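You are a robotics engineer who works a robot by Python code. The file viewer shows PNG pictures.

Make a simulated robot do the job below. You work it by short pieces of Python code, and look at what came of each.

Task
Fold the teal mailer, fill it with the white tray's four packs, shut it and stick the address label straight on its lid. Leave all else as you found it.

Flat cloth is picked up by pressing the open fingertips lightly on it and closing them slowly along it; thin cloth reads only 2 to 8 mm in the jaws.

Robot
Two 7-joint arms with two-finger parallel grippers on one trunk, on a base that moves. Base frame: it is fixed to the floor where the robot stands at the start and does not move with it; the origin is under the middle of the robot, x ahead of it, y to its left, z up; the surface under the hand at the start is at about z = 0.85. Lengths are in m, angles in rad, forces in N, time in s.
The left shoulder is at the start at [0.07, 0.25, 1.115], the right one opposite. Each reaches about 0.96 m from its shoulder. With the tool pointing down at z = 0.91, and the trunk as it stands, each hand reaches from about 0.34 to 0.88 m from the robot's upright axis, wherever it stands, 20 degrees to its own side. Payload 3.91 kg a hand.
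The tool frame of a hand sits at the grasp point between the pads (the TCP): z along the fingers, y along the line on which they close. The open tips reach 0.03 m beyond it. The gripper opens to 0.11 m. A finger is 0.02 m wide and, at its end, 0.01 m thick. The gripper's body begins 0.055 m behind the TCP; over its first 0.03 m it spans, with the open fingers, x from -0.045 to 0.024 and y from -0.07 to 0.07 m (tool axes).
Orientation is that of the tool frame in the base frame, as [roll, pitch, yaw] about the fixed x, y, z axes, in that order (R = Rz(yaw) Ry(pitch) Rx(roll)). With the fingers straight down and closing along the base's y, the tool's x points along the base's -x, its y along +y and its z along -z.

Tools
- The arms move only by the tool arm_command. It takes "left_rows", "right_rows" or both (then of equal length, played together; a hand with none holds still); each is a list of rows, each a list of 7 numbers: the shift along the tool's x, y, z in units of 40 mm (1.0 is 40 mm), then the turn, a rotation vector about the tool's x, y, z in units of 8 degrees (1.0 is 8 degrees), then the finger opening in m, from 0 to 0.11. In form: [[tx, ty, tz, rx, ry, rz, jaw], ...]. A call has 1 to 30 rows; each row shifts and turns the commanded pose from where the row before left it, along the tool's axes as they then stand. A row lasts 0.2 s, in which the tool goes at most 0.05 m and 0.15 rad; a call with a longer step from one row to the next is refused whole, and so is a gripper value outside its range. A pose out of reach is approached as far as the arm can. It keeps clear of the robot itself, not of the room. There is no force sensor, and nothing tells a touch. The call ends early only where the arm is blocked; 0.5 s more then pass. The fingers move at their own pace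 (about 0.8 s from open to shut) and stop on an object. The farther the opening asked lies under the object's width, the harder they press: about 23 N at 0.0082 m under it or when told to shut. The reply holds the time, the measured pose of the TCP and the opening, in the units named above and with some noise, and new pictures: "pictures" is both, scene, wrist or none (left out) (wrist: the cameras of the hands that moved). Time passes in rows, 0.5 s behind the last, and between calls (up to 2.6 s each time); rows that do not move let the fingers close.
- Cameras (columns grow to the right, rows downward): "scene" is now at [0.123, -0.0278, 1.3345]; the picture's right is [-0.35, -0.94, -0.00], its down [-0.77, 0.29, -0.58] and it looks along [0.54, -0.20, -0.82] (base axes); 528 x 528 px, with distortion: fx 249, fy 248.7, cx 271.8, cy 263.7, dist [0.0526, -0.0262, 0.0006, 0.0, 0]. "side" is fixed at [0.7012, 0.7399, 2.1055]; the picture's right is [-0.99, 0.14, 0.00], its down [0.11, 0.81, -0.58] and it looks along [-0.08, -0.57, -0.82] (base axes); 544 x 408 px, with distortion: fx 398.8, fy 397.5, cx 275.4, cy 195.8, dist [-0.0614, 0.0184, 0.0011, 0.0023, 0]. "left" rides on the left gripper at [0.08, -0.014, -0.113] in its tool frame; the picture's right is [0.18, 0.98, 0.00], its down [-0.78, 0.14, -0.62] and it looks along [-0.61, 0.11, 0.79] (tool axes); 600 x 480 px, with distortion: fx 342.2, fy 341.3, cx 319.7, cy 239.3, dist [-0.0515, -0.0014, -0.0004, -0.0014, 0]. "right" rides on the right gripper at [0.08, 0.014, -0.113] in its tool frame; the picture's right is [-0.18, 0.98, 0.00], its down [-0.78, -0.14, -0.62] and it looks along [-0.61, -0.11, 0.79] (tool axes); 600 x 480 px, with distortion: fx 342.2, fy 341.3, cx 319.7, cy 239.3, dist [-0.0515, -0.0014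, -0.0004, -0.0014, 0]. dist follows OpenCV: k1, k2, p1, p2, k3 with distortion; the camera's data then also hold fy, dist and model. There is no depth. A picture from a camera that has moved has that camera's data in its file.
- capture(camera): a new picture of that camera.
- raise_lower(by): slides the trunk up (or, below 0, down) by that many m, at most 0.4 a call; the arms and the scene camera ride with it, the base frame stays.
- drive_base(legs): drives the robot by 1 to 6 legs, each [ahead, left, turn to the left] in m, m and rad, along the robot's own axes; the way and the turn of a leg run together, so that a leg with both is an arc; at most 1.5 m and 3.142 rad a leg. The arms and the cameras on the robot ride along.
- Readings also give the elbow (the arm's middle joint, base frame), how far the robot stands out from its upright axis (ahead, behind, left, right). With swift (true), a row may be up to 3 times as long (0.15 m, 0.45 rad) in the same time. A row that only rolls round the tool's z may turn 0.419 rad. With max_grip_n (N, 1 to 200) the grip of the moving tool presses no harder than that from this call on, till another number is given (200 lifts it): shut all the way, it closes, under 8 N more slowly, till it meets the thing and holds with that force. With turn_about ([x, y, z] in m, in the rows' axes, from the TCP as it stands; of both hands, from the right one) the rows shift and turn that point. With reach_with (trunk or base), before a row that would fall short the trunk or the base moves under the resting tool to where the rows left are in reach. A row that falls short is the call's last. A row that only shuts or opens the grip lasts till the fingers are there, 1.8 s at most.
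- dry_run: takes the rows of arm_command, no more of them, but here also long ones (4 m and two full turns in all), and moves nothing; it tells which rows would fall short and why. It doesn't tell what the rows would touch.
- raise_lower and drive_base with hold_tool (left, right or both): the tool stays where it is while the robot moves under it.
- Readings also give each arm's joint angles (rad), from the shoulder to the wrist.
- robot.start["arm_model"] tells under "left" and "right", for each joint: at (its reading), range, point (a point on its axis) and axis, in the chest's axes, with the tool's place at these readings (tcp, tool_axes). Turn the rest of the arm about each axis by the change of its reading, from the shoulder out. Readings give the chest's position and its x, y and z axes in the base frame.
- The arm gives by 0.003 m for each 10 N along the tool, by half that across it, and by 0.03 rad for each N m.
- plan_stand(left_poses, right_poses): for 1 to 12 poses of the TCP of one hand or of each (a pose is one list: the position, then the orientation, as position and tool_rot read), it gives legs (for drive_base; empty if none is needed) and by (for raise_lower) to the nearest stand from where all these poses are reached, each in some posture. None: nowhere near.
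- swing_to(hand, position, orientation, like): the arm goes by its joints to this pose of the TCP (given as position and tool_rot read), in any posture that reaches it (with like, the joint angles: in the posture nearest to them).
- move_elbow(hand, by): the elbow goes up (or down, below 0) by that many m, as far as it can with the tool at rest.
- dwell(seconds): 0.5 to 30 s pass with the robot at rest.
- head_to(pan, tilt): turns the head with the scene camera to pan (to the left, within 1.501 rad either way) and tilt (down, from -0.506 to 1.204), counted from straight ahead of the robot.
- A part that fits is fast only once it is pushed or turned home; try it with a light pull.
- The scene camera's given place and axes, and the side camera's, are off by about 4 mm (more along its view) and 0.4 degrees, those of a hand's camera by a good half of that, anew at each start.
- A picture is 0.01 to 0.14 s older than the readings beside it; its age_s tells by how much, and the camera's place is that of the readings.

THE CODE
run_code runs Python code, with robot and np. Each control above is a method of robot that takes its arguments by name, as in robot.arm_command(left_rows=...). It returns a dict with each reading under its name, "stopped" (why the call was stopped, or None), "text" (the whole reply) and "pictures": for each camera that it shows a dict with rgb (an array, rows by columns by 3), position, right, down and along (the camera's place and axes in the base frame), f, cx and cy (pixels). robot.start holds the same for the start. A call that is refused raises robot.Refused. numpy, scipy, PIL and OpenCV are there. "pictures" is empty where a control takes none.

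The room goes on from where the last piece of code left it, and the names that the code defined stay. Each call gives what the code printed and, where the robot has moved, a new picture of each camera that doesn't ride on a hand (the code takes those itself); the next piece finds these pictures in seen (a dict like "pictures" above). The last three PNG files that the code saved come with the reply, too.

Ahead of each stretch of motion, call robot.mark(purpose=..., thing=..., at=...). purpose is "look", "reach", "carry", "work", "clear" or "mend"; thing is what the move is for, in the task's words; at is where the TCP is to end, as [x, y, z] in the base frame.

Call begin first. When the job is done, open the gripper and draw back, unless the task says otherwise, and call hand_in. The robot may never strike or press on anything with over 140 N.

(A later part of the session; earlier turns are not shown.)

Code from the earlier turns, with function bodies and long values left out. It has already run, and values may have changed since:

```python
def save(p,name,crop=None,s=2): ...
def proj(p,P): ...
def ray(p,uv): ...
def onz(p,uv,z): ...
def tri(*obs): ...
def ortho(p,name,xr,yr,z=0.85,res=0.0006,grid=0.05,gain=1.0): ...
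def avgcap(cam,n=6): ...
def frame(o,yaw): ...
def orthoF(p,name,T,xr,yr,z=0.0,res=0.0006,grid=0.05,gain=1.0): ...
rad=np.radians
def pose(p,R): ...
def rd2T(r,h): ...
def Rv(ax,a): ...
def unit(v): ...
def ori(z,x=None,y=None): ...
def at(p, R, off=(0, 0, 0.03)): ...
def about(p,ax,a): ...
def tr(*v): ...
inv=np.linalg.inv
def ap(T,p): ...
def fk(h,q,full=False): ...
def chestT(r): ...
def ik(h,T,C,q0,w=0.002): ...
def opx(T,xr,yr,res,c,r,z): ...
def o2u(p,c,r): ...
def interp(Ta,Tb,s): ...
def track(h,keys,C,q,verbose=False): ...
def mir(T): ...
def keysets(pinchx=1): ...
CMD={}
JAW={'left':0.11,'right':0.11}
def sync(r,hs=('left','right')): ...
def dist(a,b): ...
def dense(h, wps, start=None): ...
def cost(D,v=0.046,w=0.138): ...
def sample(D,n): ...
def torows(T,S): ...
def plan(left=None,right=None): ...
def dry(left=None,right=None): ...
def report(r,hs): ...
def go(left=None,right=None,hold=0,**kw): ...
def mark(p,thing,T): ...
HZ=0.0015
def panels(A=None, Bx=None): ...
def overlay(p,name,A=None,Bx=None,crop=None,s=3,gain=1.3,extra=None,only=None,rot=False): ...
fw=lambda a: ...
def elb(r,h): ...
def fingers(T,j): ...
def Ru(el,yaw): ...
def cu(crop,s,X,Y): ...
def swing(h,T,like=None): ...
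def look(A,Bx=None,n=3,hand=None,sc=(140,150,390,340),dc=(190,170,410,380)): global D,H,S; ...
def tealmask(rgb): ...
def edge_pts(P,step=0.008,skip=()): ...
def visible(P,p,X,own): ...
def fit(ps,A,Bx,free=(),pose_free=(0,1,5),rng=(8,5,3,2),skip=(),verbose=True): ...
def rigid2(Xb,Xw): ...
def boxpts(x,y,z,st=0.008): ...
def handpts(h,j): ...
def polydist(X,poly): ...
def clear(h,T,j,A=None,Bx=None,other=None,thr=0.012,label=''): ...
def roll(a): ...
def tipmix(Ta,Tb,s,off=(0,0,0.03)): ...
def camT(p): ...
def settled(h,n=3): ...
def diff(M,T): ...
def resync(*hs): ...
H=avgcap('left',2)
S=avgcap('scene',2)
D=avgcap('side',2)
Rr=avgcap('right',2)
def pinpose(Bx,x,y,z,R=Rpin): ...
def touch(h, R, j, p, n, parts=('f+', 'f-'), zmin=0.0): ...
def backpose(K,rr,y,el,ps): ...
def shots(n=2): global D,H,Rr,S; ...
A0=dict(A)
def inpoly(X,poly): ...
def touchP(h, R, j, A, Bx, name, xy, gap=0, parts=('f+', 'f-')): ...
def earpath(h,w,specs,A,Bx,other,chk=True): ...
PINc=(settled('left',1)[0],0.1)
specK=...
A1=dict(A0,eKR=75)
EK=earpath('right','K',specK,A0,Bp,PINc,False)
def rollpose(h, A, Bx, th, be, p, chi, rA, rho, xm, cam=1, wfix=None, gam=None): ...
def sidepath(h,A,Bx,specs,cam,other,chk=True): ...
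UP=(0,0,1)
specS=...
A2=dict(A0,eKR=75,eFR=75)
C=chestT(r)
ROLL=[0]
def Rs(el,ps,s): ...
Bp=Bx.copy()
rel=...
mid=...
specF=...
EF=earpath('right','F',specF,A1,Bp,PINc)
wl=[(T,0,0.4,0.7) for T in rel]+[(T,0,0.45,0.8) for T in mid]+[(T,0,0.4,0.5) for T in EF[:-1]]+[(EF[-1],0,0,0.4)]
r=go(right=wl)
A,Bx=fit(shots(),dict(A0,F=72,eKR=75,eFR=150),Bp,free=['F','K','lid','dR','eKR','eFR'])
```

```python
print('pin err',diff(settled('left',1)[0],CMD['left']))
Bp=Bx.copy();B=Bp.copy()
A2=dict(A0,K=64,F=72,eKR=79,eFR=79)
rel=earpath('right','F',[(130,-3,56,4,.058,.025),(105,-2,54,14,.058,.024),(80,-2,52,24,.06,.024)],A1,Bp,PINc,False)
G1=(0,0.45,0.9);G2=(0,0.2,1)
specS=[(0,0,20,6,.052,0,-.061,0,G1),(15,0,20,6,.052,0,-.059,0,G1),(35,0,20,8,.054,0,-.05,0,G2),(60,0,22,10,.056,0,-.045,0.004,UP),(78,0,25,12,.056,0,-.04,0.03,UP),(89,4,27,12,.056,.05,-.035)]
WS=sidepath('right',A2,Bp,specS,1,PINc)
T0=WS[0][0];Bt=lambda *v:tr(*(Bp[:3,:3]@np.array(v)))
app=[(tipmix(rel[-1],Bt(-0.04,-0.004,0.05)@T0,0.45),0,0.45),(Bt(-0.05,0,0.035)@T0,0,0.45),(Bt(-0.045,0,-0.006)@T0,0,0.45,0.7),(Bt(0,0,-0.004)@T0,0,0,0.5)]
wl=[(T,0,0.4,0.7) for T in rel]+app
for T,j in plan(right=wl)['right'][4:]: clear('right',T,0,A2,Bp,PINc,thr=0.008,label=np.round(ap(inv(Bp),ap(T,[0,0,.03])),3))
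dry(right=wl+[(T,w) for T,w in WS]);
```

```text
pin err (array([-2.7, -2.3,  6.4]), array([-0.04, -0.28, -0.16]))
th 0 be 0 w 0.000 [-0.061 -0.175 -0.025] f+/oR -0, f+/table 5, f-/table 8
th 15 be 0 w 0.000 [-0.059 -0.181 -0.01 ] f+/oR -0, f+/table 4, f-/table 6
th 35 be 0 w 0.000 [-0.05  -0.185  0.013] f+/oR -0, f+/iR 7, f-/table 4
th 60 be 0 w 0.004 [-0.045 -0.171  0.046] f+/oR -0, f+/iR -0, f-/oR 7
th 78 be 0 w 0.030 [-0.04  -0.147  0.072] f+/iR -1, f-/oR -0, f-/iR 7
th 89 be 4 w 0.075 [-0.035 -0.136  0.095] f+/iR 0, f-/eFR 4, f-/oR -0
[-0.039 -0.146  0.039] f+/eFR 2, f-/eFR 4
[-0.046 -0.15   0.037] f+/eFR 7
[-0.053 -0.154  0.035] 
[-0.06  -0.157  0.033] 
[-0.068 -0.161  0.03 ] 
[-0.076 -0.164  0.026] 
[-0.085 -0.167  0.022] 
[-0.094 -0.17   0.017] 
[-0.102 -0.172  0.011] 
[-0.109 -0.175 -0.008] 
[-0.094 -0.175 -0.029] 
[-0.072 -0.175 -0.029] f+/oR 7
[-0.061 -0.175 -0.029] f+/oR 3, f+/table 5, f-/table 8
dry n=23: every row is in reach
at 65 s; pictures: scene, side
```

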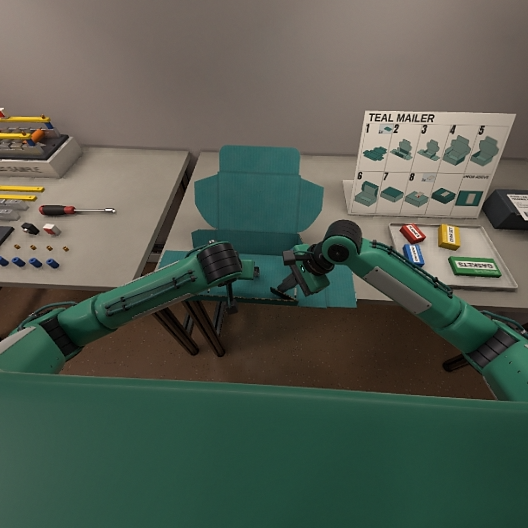

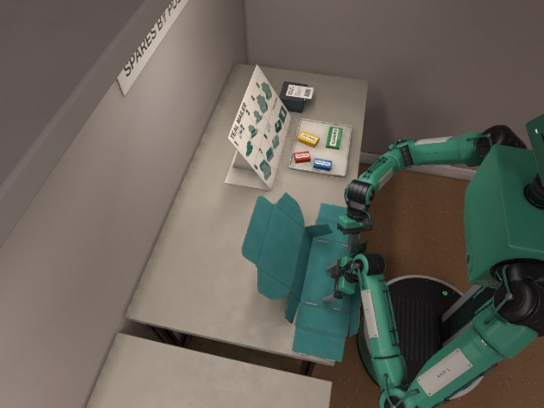

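```python
specS=[(0,0,20,6,.052,0,-.063,0,G1),(15,0,20,6,.052,0,-.061,0,G1),(35,0,20,8,.054,0,-.054,0,G2),(60,0,22,10,.056,0,-.045,0.004,UP),(78,0,25,12,.056,0,-.04,0.03,UP),(89,4,27,12,.056,.05,-.035)]
WS=sidepath('right',A2,Bp,specS,1,PINc,False);T0=WS[0][0]
app=[(tipmix(rel[-1],Bt(-0.04,-0.004,0.05)@T0,0.45),0,0.45),(Bt(-0.048,0,0.035)@T0,0,0.45),(Bt(-0.043,0,-0.007)@T0,0,0.45,0.7),(Bt(0,0,-0.005)@T0,0,0,0.5)]
mark('reach','teal mailer right side wall',T0)
r=go(right=[(T,0,0.4,0.7) for T in rel]+app);print(elb(r,'right'))
mark('work','teal mailer right side wall',WS[-1][0])
r=go(right=[(T,w,0.4,0.35) for T,w in WS[1:-1]]+[(WS[-1][0],WS[-1][1],0,0.35)]);print(elb(r,'right'))
print('pin err',diff(settled('left',1)[0],CMD['left']),'right err',diff(settled('right',1)[0],CMD['right']))
A,Bx=fit(shots(),dict(A2,eKR=88,eFR=88,oR=88,iR=4),Bp,free=['F','K','lid','dR','eKR','eFR','oR','iR'])
overlay(S,'a.png',A,Bx,crop=(200,160,400,330),s=5);overlay(D,'b.png',A,Bx,crop=(230,170,400,330),s=5);overlay(Rr,'c.png',A,Bx,s=1.5,gain=1.2)
```

```text
rows 17 t 68.6
right tipB [-0.0673 -0.1766 -0.0333] errB mm [-4.2 -2.1 -3.6] rot [0.  0.2 0.3] open 0.0 q [ 0.2   0.66 -1.31  2.17 -0.85 -1.28  2.56]
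[-0.353 -0.56   0.065]
rows 13 t 71.4
right tipB [-0.0351 -0.1405  0.094 ] errB mm [ 0.  -4.4 -1.1] rot [-0.4  0.2  0.5] open 0.0754 q [ 0.29  0.5  -1.05  2.41 -0.38 -1.44  2.58]
[-0.318 -0.509  0.042]
pin err (array([-0.7, -2.9,  6.4]), array([-0.05, -0.64,  0.37])) right err (array([-1.3, -3.5,  1.4]), array([-0.36,  0.16,  0.4 ]))
fit: n [190, 251, 31, 92] med res 0.38 pose in table [0.0636 0.1771 0.    ] rpy [0.   0.   3.97] {'F': np.float64(71.6), 'K': np.float64(59.3), 'lid': np.float64(-16.8), 'dR': np.float64(8.4), 'eKR': np.float64(94.4), 'eFR': np.float64(96.1), 'oR': np.float64(93.8), 'iR': np.float64(-3.0)}
at 71 s; pictures: scene, side, a.png, b.png, c.png
```

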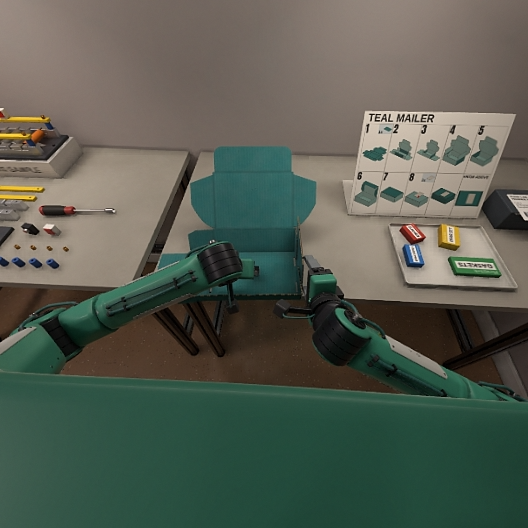

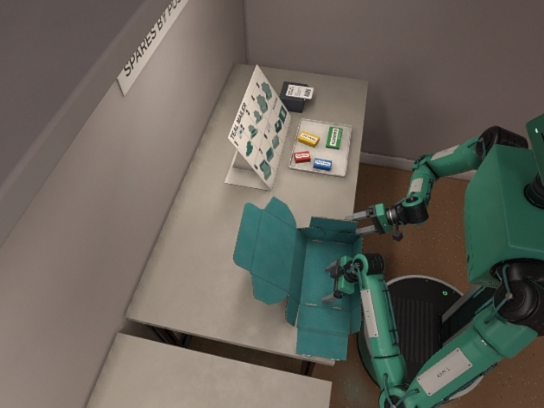

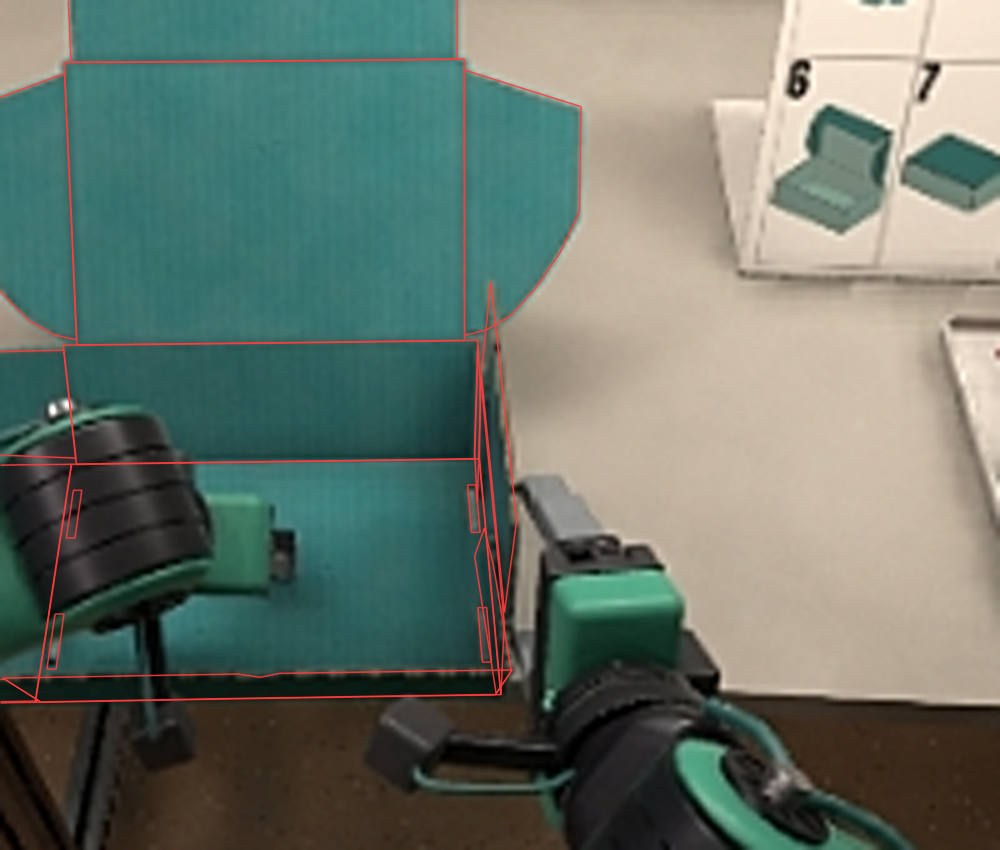

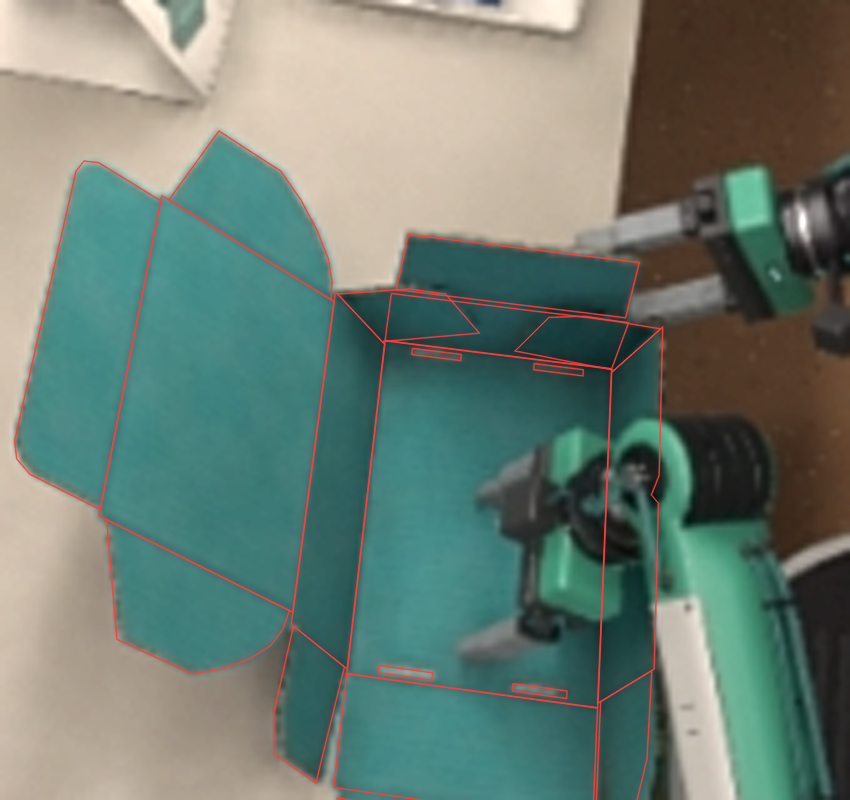

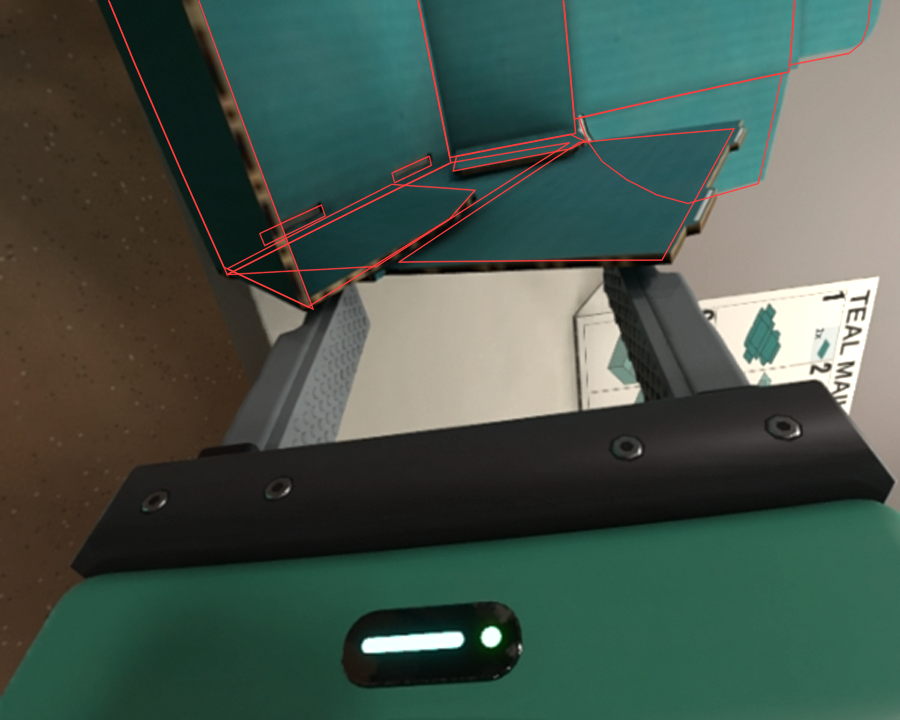

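```python
Bp=Bx.copy();B=Bp.copy();A3=dict(A)
r=robot.dwell(seconds=20)
print('right err',diff(settled('right',1)[0],CMD['right']))
cur=inv(Bp)@CMD['right']
sw=lambda a:about([0,-.125,HZ],[1,0,0],a)
def swtip(a,f=0.5):
    T=sw(a)@cur;return Bp@at(ap(T,[0,0,.03]),(sw(a*f)@cur)[:3,:3])
mark('mend','teal mailer right side wall',Bp@sw(45)@cur)
r=go(right=[(Bp@sw(a)@cur,None,0,0.5) for a in(10,20,30)])
A,Bx=fit(shots(),dict(A3,oR=62,iR=0,eKR=80,eFR=80),Bp,free=['F','K','lid','dR','eKR','eFR','oR','iR'])
overlay(S,'a.png',A,Bx,crop=(200,160,400,330),s=5);overlay(Rr,'c.png',A,Bx,s=1.5,gain=1.2)
clear('right',settled('right',1)[0],JAW['right'],A,Bx,thr=0.03)
```

```text
right err (array([-0.4, -1.6,  0.6]), array([-0.39,  0.18,  0.54]))
rows 7 t 93.2
right tipB [-0.0598 -0.1805  0.0778] errB mm [-3.1 -2.8 -1.3] rot [-0.1  0.4  0.3] open 0.0754 q [-0.15  0.54 -0.55  2.4  -0.13 -0.82  2.71]
fit: n [197, 260, 26, 104] med res 0.36 pose in table [0.0627 0.1776 0.    ] rpy [0.   0.   3.78] {'F': np.float64(71.1), 'K': np.float64(58.4), 'lid': np.float64(-15.9), 'dR': np.float64(10.4), 'eKR': np.float64(80.0), 'eFR': np.float64(79.7), 'oR': np.float64(65.1), 'iR': np.float64(-4.7)}
 f+/iR 5, f-/eFR 24, f-/oR 2, f-/iR 14
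at 93 s; pictures: scene, side, a.png, c.png
```

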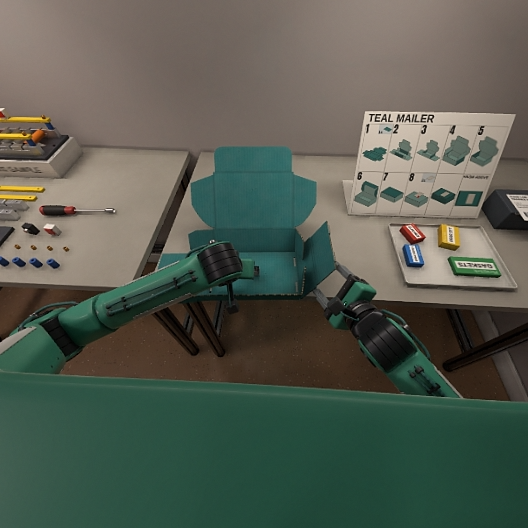

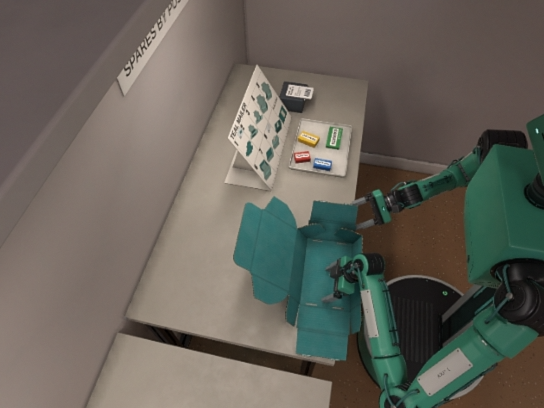

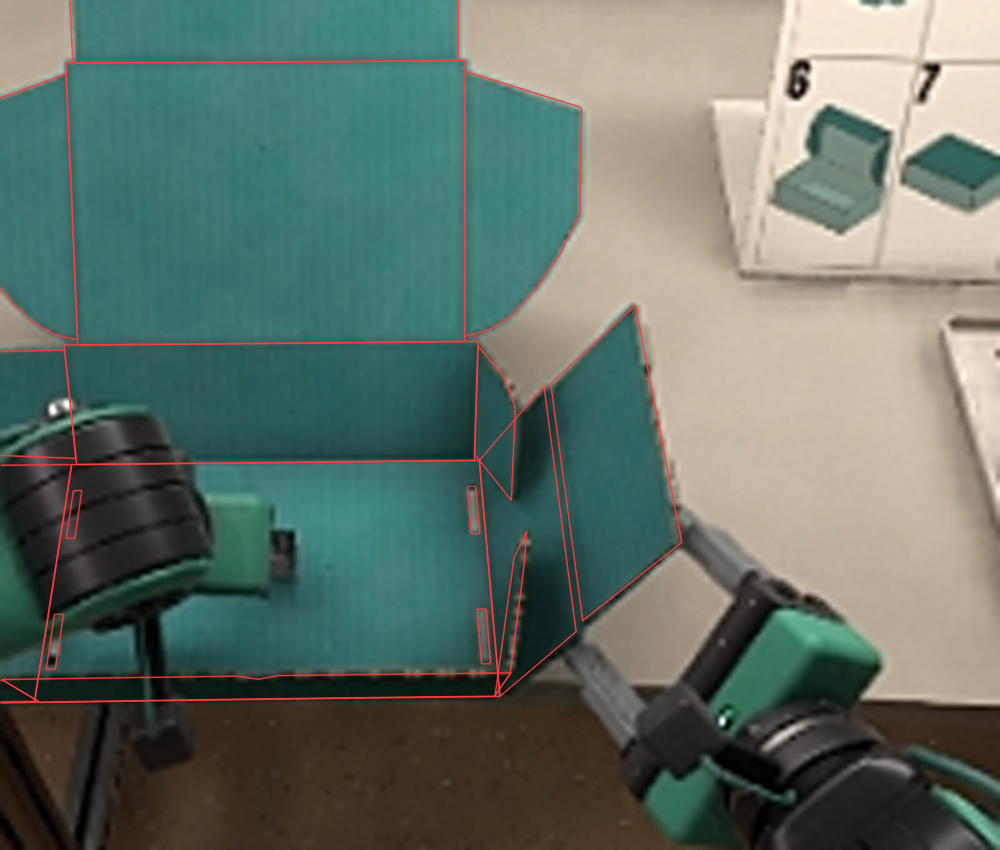

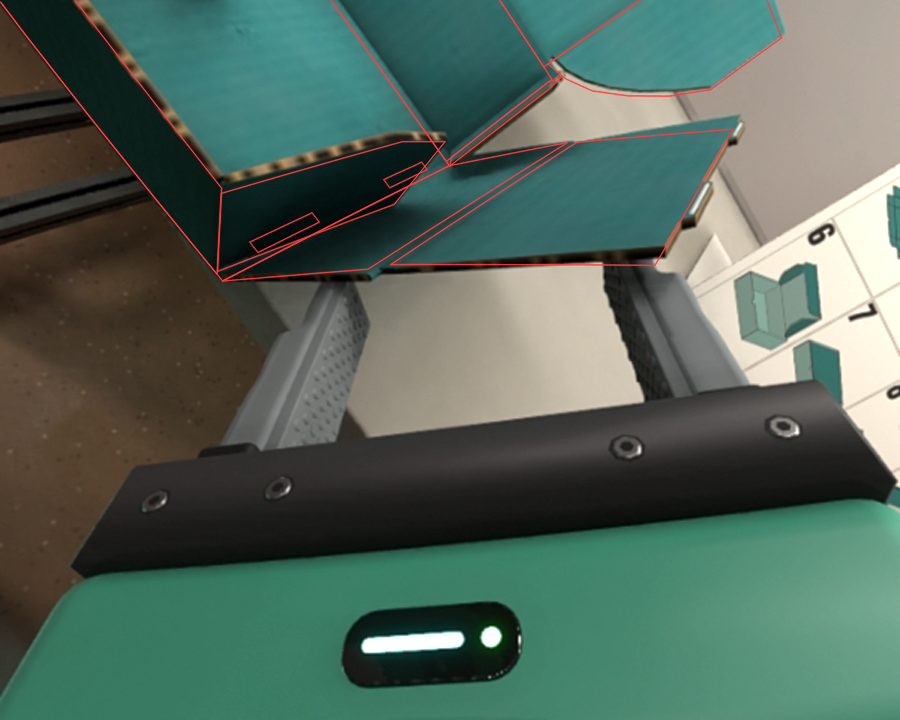

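```python
Bp=Bx.copy();B=Bp.copy();A4=dict(A,oR=45,iR=-3)
PINc=(settled('left',1)[0],0.1)
def earT(K,phi): return panels(dict(A4,K=K,eKR=phi),Bp)[1]['eKR']
KF,PF=83,116
Tf=earT(KF,PF);edir=-Tf[:3,1];upw=Tf[:3,0]
zt=-np.array([0,0,1.])*np.cos(rad(14))-unit(edir*[1,1,0])*np.sin(rad(14));zt-=Tf[:3,2]*(zt@Tf[:3,2])
Rh=ori(zt,x=edir-Tf[:3,2]*(edir@Tf[:3,2]))
Hf=at(ap(Tf,[0.081,-0.122-0.052,HZ]),Rh)
low=ap(Hf,np.concatenate([handpts('right',.003)[k] for k in('f+','f-')]))[:,2].min()
Hf=Hf@tr(0,0,(low-0.8525)/-zt[2])
GE=inv(Tf)@Hf;print('tip final',ap(inv(Bp),ap(Hf,[0,0,.03])))
Hi=earT(A4['K'],A4['eKR'])@GE
clear('right',Hi,0.016,A4,Bp,PINc,label='grasp')
for s in(.33,.66,1):
    K=A4['K']+(KF-A4['K'])*s;ph=80+(PF-80)*min(1,s*1.3)
    clear('right',earT(K,ph)@GE,0.003,dict(A4,K=K,eKR=ph),Bp,PINc,label=s)
c2=inv(Bp)@CMD['right']
w1=Bp@sw(22)@c2
w2=Bt(-0.055,0,0.01)@w1
w3=Bp@at([-0.075,-0.175,0.17],interp(inv(Bp)@w2,inv(Bp)@Hi,0.5)[:3,:3])
w4=Hi@tr(0,0,-0.095)
wl=[(w1,None,0.3,0.6),(w2,0.05,0.45),(w3,0.03,0.45),(w4,0.022,0.3),(Hi@tr(0,0,-0.04),0.02,0,0.6)]
for T,j in plan(right=wl)['right']: clear('right',T,j,A4,Bp,PINc,thr=0.008,label=np.round(ap(inv(Bp),ap(T,[0,0,.03])),3))
dry(right=wl+[(Hi,),(Hf,)]);
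```

```text
tip final [ 0.0349 -0.0995  0.0055]
grasp f+/eKR 6, f-/eKR 6, f-/oR -1
0.33 f+/eKR -0, f-/eKR -0, f-/oR 9
0.66 f+/base 8, f+/eKR -0, f+/table 11, f-/base 9, f-/eKR -0, f-/table 12, cam/OTHER 11
1 f+/base -1, f+/eKR -0, f+/table 2, f-/base 0, f-/eKR -0, f-/oR 12, f-/table 3, body/eFR 5, cam/OTHER 2
[-0.055 -0.182  0.075] f-/oR -1
[-0.055 -0.19   0.067] f+/iR -1, f-/oR 0
[-0.056 -0.199  0.059] f+/iR -0, f-/oR -1
[-0.086 -0.204  0.059] f+/iR 4
[-0.099 -0.199  0.074] f+/iR 3
[-0.099 -0.195  0.087] f+/iR 6
[-0.097 -0.191  0.099] 
[-0.093 -0.187  0.111] 
[-0.09  -0.184  0.123] 
[-0.085 -0.181  0.134] 
[-0.08  -0.178  0.142] 
[-0.073 -0.174  0.148] 
[-0.065 -0.171  0.152] 
[-0.055 -0.167  0.153] 
[-0.045 -0.163  0.153] 
[-0.032 -0.159  0.15 ] 
[-0.019 -0.155  0.146] 
[-0.004 -0.151  0.14 ] 
[ 0.01  -0.147  0.135] 
[ 0.025 -0.143  0.129] 
[ 0.04  -0.14   0.122] 
[ 0.053 -0.136  0.106] 
[ 0.048 -0.134  0.079] 
[ 0.045 -0.133  0.066] 
dry n=30: every row is in reach
at 93 s; pictures: scene, side
```

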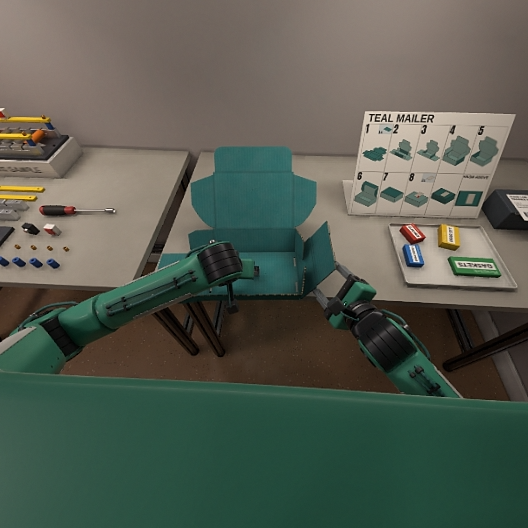

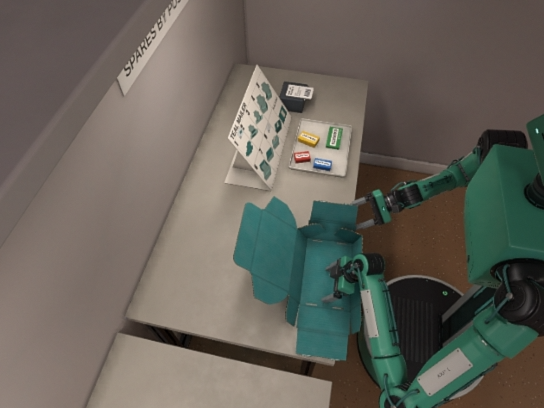

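```python
w2=Bt(-0.062,0,0.005)@w1
w3=Bp@at([-0.085,-0.175,0.16],interp(inv(Bp)@w2,inv(Bp)@Hi,0.5)[:3,:3])
wl=[(w1,None,0.25,0.7),(w2,0.05,0.4),(w3,0.03,0.45),(Hi@tr(0,0,-0.115),0.022,0.45),(Hi@tr(0,0,-0.082),0.02,0,0.7)]
mark('reach','teal mailer right back ear',Hi)
r=go(right=wl);print(elb(r,'right'))
print('right err',diff(settled('right',1)[0],CMD['right']))
A,Bx=fit(shots(),A4,Bp,free=['F','K','lid','dR','eKR','eFR','oR','iR'])
overlay(Rr,'c.png',A,Bx,s=2,gain=1.2,extra=fingers(settled('right',1)[0],0.02)+fingers(Hi,0.016))
```

```text
rows 23 t 98.5
right tipB [ 0.0524 -0.1364  0.106 ] errB mm [-0.9 -0.4 -0.9] rot [-0.2  0.2  0.4] open 0.0196 q [ 1.27  0.39 -1.31  1.54  1.5  -1.76  0.9 ]
[-0.111 -0.452  0.28 ]
right err (array([-0.5,  0.7, -1.5]), array([-0.23,  0.3 ,  0.54]))
fit: n [178, 251, 31, 51] med res 0.35 pose in table [0.0625 0.1771 0.    ] rpy [0.  0.  3.8] {'F': np.float64(72.1), 'K': np.float64(58.9), 'lid': np.float64(-16.6), 'dR': np.float64(8.2), 'eKR': np.float64(79.7), 'eFR': np.float64(80.4), 'oR': np.float64(50.0), 'iR': np.float64(-1.2)}
at 99 s; pictures: scene, side, c.png
```

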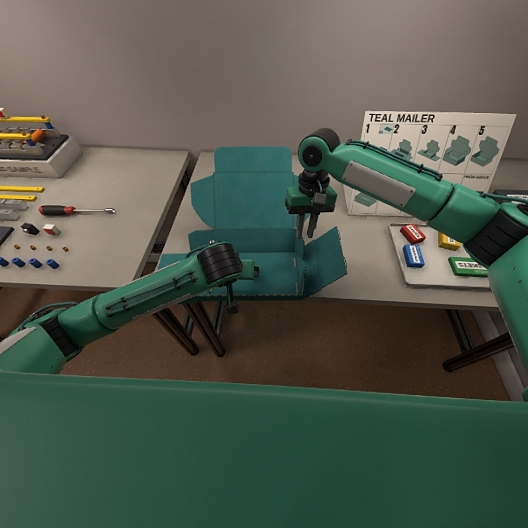

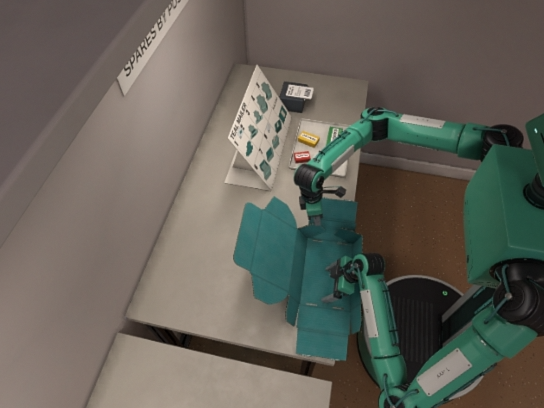

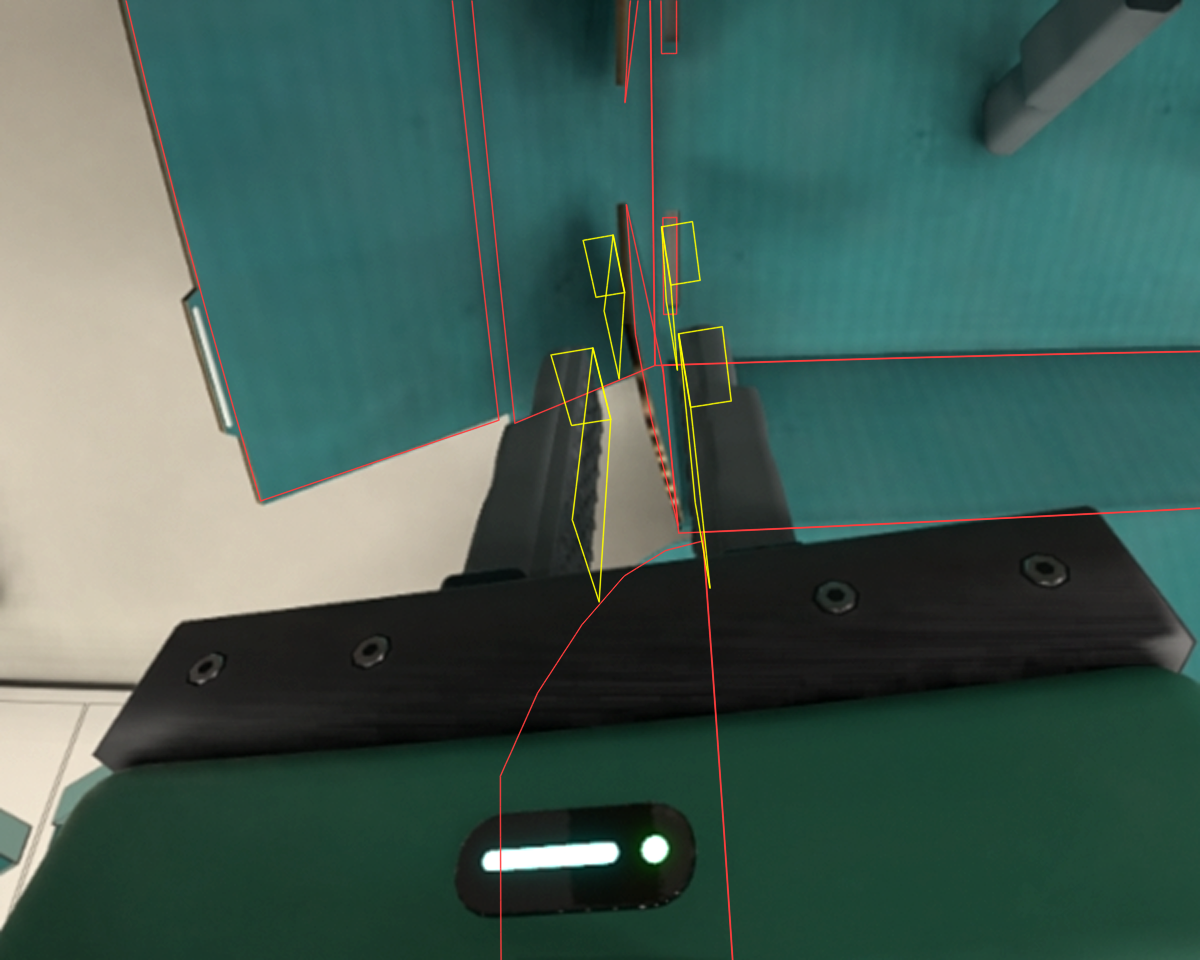

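```python
Bp=Bx.copy();B=Bp.copy();A4=dict(A)
Hi=earT(A4['K'],81)@GE
r=go(right=[(Hi@tr(0,0,-0.03),0.014,0,0.6),(Hi,0.010,0,0.5)])
r=go(right=[(Hi,0.0)])
print('right err',diff(settled('right',1)[0],CMD['right']))
A5=dict(A4,K=KF,eKR=PF,eKL=-8,eFL=-6)
Hf=earT(KF,PF)@GE;HOLD=(Hf,0.003)
def earpath2(h,w,specs,A,Bx,other,chk=True):
    out=[]
    for sp in specs: ROLL[0]=sp[6];out+=earpath(h,w,[sp[:6]],A,Bx,other,chk)
    return out
specKL=[(-8,0,36,-14,.052,.028,-5),(20,0,38,-8,.055,.027,-8),(50,0,40,-2,.058,.026,-12),(75,0,42,5,.058,.026,-15),(100,0,45,12,.058,.026,-18),(125,0,47,20,.058,.026,-22),(147,0,48,26,.058,.027,-26),(162,0,48,30,.058,.028,-28)]
EKL=earpath2('left','K',specKL,A5,Bp,HOLD)
up=CMD['left']@tr(0,0,-0.085);up=Bt(0,0.02,0.03)@up
l2=Bp@at([0.03,0.19,0.125],interp(inv(Bp)@up,inv(Bp)@EKL[0],0.65)[:3,:3])
l3=Bt(0.012,0.05,0.04)@EKL[0]
wl=[(up,0.07,0.4),(l2,0.02,0.45),(l3,0,0.4),(Bt(0.005,0,0)@EKL[0],0,0,0.7)]
wr=[(earT(A4['K']+(KF-A4['K'])*s,ph)@GE,0,0) for s,ph in((.25,83),(.5,88),(.7,97),(.85,108),(.95,115))]+[(Hf,0,0),(Bt(0,0,-0.009)@Hf,0,0,0.15)]
SP=plan(left=wl,right=wr)
for (T,j),(T2,j2) in zip(SP['left'],SP['right']): clear('left',T,j,A5,Bp,(T2,0.003),thr=0.008,label=np.round(ap(inv(Bp),ap(T,[0,0,.03])),3))
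dry(left=wl+[(T,) for T in EKL]);
```

```text
rows 5 t 99.9
right tipB [ 0.0338 -0.1312  0.0252] errB mm [-2.8 -1.  -1.2] rot [-0.1  0.2  0.6] open 0.0095 q [ 1.17  0.4  -1.38  1.55  1.4  -1.64  0.91]
rows 1 t 100.4
right tipB [ 0.0339 -0.1308  0.025 ] errB mm [-2.6 -0.8 -1.4] rot [0.1 0.2 0.6] open 0.0024 q [ 1.17  0.4  -1.38  1.55  1.4  -1.64  0.91]
right err (array([-1.2,  0.6, -0. ]), array([0.24, 0.41, 0.59]))
eKL -8 [0.109 0.171 0.026] f+/eKL 0
eKL 20 [0.079 0.179 0.029] f+/eKL -0
eKL 50 [0.048 0.169 0.032] f+/eKL 0, f-/eKL 5
eKL 75 [0.031 0.147 0.034] f+/eKL -0, f-/eKL 2
eKL 100 [0.026 0.122 0.034] f+/eKL 2, f-/eKL -0
eKL 125 [0.03  0.098 0.034] f+/eKL 5, f-/eKL -0
eKL 147 [0.043 0.08  0.033] f+/eKL 7, f-/eKL -0
eKL 162 [0.057 0.07  0.033] f-/eKL 0
[-0.006  0.054  0.021] 
[-0.021  0.063  0.062] 
[-0.028  0.079  0.093] 
[-0.024  0.095  0.104] 
[-0.018  0.109  0.108] 
[-0.011  0.123  0.111] 
[-0.003  0.136  0.113] 
[0.005 0.149 0.115] 
[0.013 0.161 0.116] 
[0.023 0.173 0.116] 
[0.035 0.183 0.114] 
[0.048 0.193 0.11 ] 
[0.064 0.201 0.102] 
[0.082 0.208 0.09 ] 
[0.101 0.213 0.077] 
[0.117 0.207 0.056] 
[0.115 0.183 0.036] f+/eKL 4
[0.114 0.171 0.026] f+/eKL 5
dry n=23: every row is in reach
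at 100 s; pictures: scene, side
```

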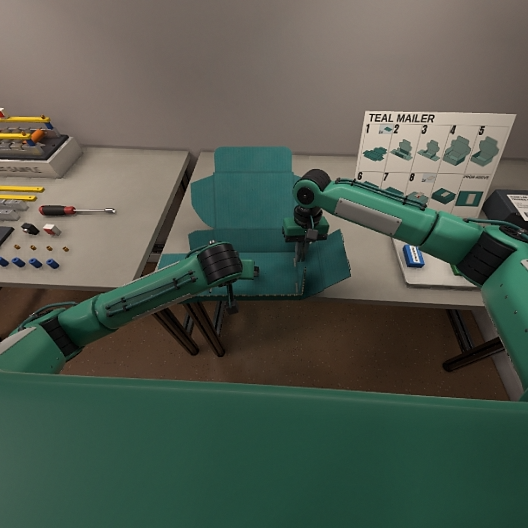

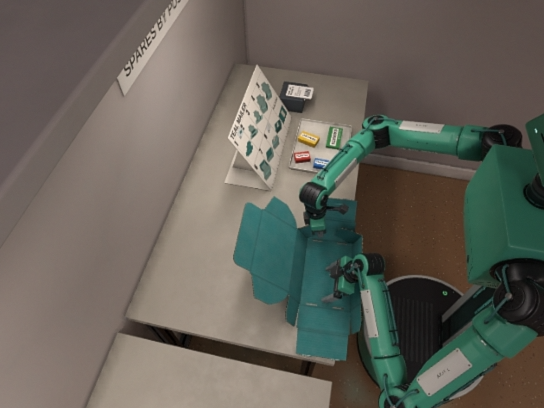

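```python
mark('work','teal mailer: hold back wall upright',Hf)
r=go(left=[(up,0.07,0.4),(l2,0.02,0.45),(l3,0,0,0.8)],right=wr);print(elb(r,'left'),elb(r,'right'))
print('left err',diff(settled('left',1)[0],CMD['left']),'right err',diff(settled('right',1)[0],CMD['right']))
A,Bx=fit(shots(),A5,Bp,free=['F','K','lid','dR','eKR','eFR','oR','iR','eKL','eFL','oL'])
overlay(S,'a.png',A,Bx,crop=(140,130,380,330),s=4);overlay(H,'b.png',A,Bx,s=1.5,gain=1.2);overlay(Rr,'c.png',A,Bx,s=1.5,gain=1.2)
```

```text
rows 16 t 104.1
left tipB [0.1226 0.2222 0.0651] errB mm [ 2.1  1.1 -1.2] rot [ 0.1 -0.  -0.2] open 0.0 q [ 0.71  0.71 -0.48  1.23  1.8  -1.7   1.55]
right tipB [ 0.0321 -0.1004  0.0056] errB mm [-2.3 -1.4  9.2] rot [0.7 1.3 1.4] open 0.0024 q [ 1.13  0.32 -1.46  1.72  0.94 -1.68  1.72]
[-0.2    0.448  0.161] [-0.122 -0.425  0.221]
left err (array([-0.6, -0.9,  0.2]), array([ 0.04,  0.09, -0.18])) right err (array([-2.6,  0.1,  8.4]), array([0.76, 1.36, 1.47]))
fit: n [193, 233, 61, 30] med res 0.35 pose in table [0.0621 0.1802 0.    ] rpy [0.   0.   2.42] {'F': np.float64(72.9), 'K': np.float64(81.4), 'lid': np.float64(-16.5), 'dR': np.float64(7.0), 'eKR': np.float64(114.2), 'eFR': np.float64(78.9), 'oR': np.float64(42.7), 'iR': np.float64(3.6), 'eKL': np.float64(-7.2), 'eFL': np.float64(-5.1), 'oL': np.float64(3.6)}
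at 104 s; pictures: scene, side, a.png, b.png, c.png
```

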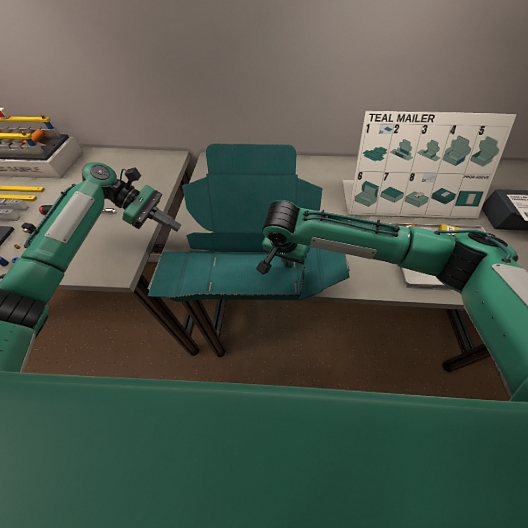

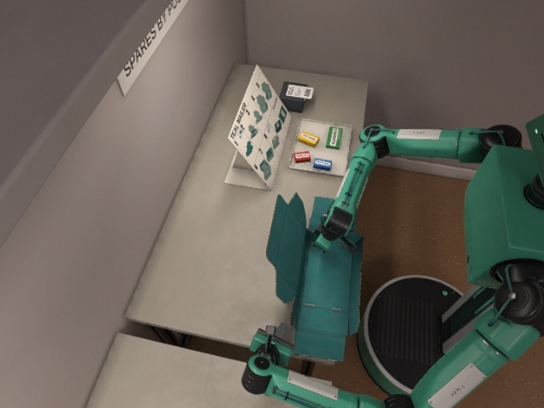

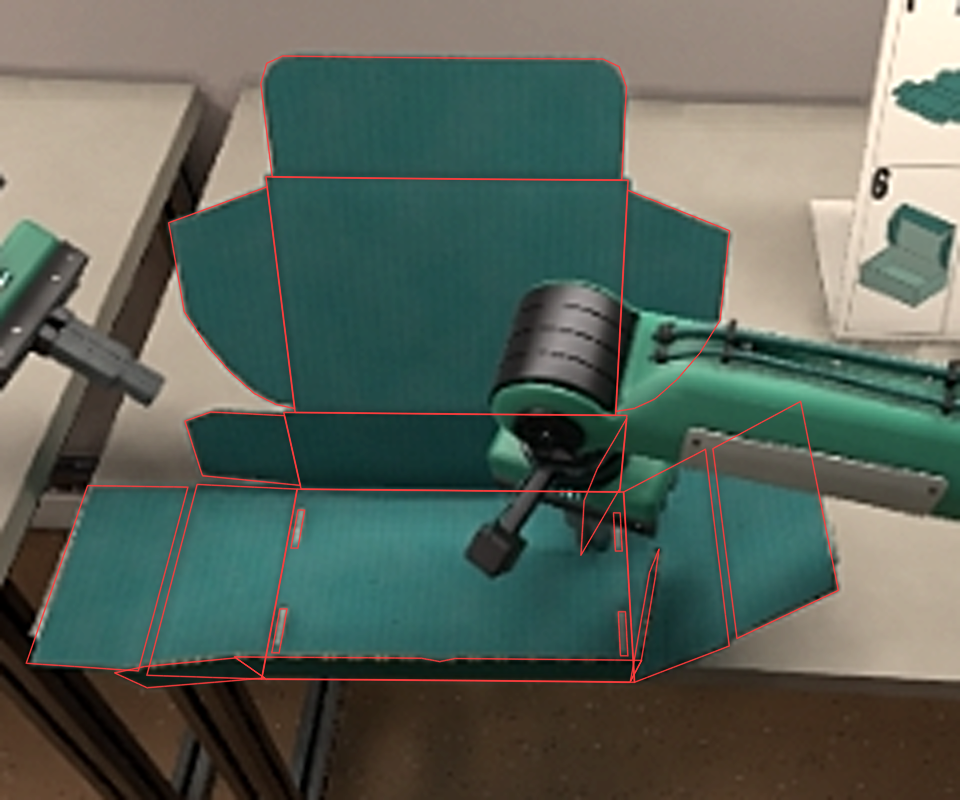

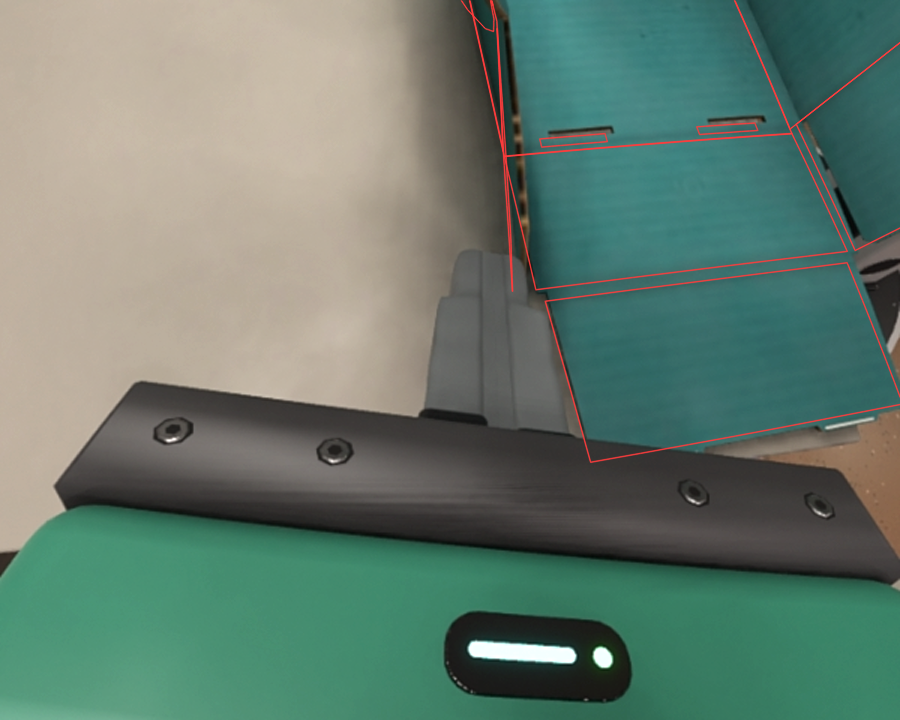

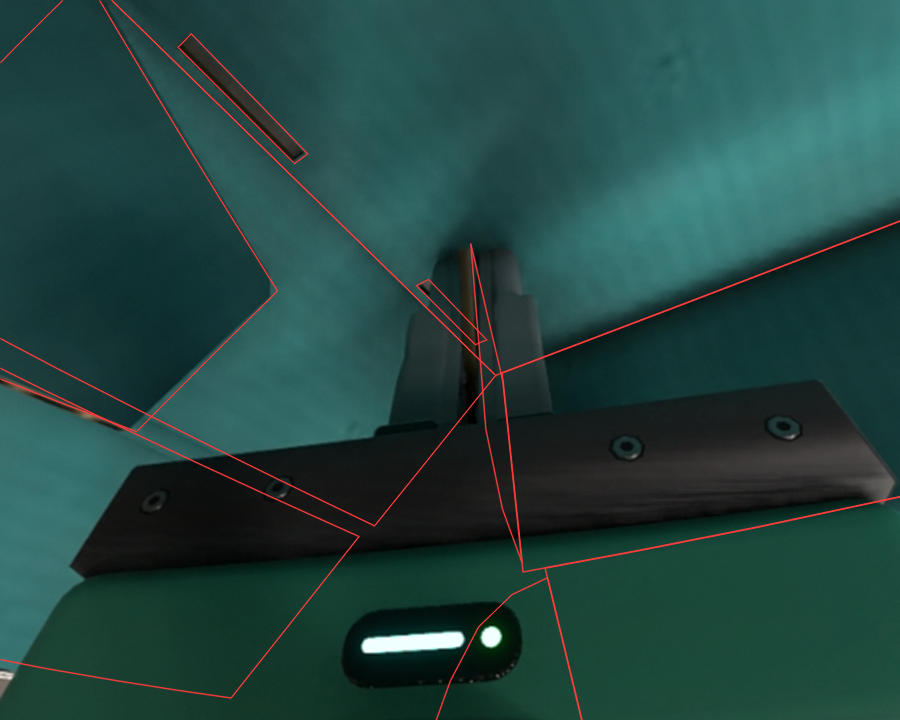

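```python
Bp=Bx.copy();B=Bp.copy();A5=dict(A,oL=0,oR=46,iR=0);HOLD=(settled('right',1)[0],0.003)
EKL=earpath2('left','K',specKL,A5,Bp,HOLD,False)
relK=earpath2('left','K',[(135,0,47,22,.058,.026,-28),(108,0,47,18,.058,.026,-28),(84,0,47,18,.06,.026,-28)],A5,Bp,HOLD,False)
A6=dict(A5,eKL=84)
ROLL[0]=-28
mid=[Bp@at([0.0,0.195,0.04],Rs(47,18,1)),Bp@at([-0.055,0.24,0.035],Rs(48,22,1)),Bp@at([-0.135,0.228,0.028],Rs(48,25,1))]
specFL=[s+(-28,) for s in[(-6,0,48,25,.055,.026),(20,2,48,24,.058,.024),(50,3,50,21,.058,.024),(75,2,52,18,.058,.024),(100,0,54,12,.058,.024),(125,-2,56,4,.058,.023),(143,-3,58,-2,.058,.023),(156,-4,58,-6,.058,.023)]]
EFL=earpath2('left','F',specFL,A6,Bp,HOLD)
w_a=[(Bt(0.005,0,0)@EKL[0],0,0.4,0.6)]+[(T,0,0.4,0.5) for T in EKL[1:-1]]+[(EKL[-1],0,0,0.4)]
w_b=[(T,0,0.4,0.7) for T in relK]+[(T,0,0.45,0.8) for T in mid]+[(T,0,0.4,0.5) for T in EFL[:-1]]+[(EFL[-1],0,0,0.4)]
dry(left=w_a+w_b)
mark('work','teal mailer left back ear',EKL[-1])
r=go(left=w_a)
A,Bx=fit(shots(),dict(A5,eKL=160),Bp,free=['F','K','lid','eKR','eKL','eFL'])
overlay(H,'b.png',A,Bx,s=1.5,gain=1.2)
```

```text
eFL -6 [-0.11   0.175  0.02 ] f-/eFL -0
eFL 20 [-0.08   0.181  0.027] f-/eFL 0
eFL 50 [-0.052  0.17   0.033] f+/eFL 7, f-/eFL -0
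eFL 75 [-0.036  0.149  0.038] f+/eFL 3, f-/eFL -0
eFL 100 [-0.032  0.122  0.042] f+/eFL 0, f-/eFL 0
eFL 125 [-0.037  0.098  0.041] f+/eFL 0, f-/eFL 3
eFL 143 [-0.046  0.083  0.039] f+/eFL 0, f-/eFL 5
eFL 156 [-0.056  0.074  0.036] f+/eFL -0, f-/eFL 6
dry n=31: every row is in reach
rows 12 t 107.5
left tipB [0.0567 0.0692 0.0331] errB mm [-1.  -0.9 -0.1] rot [0.2 0.  0. ] open 0.0 q [ 0.41  0.7  -0.58  1.97  1.04 -1.16  2.35]
fit: n [167, 207, 14, 30] med res 0.32 pose in table [0.0644 0.18   0.    ] rpy [0.  0.  2.4] {'F': np.float64(71.1), 'K': np.float64(83.4), 'lid': np.float64(-18.7), 'eKR': np.float64(113.8), 'eKL': np.float64(160.3), 'eFL': np.float64(-0.5)}
at 108 s; pictures: scene, side, b.png
```

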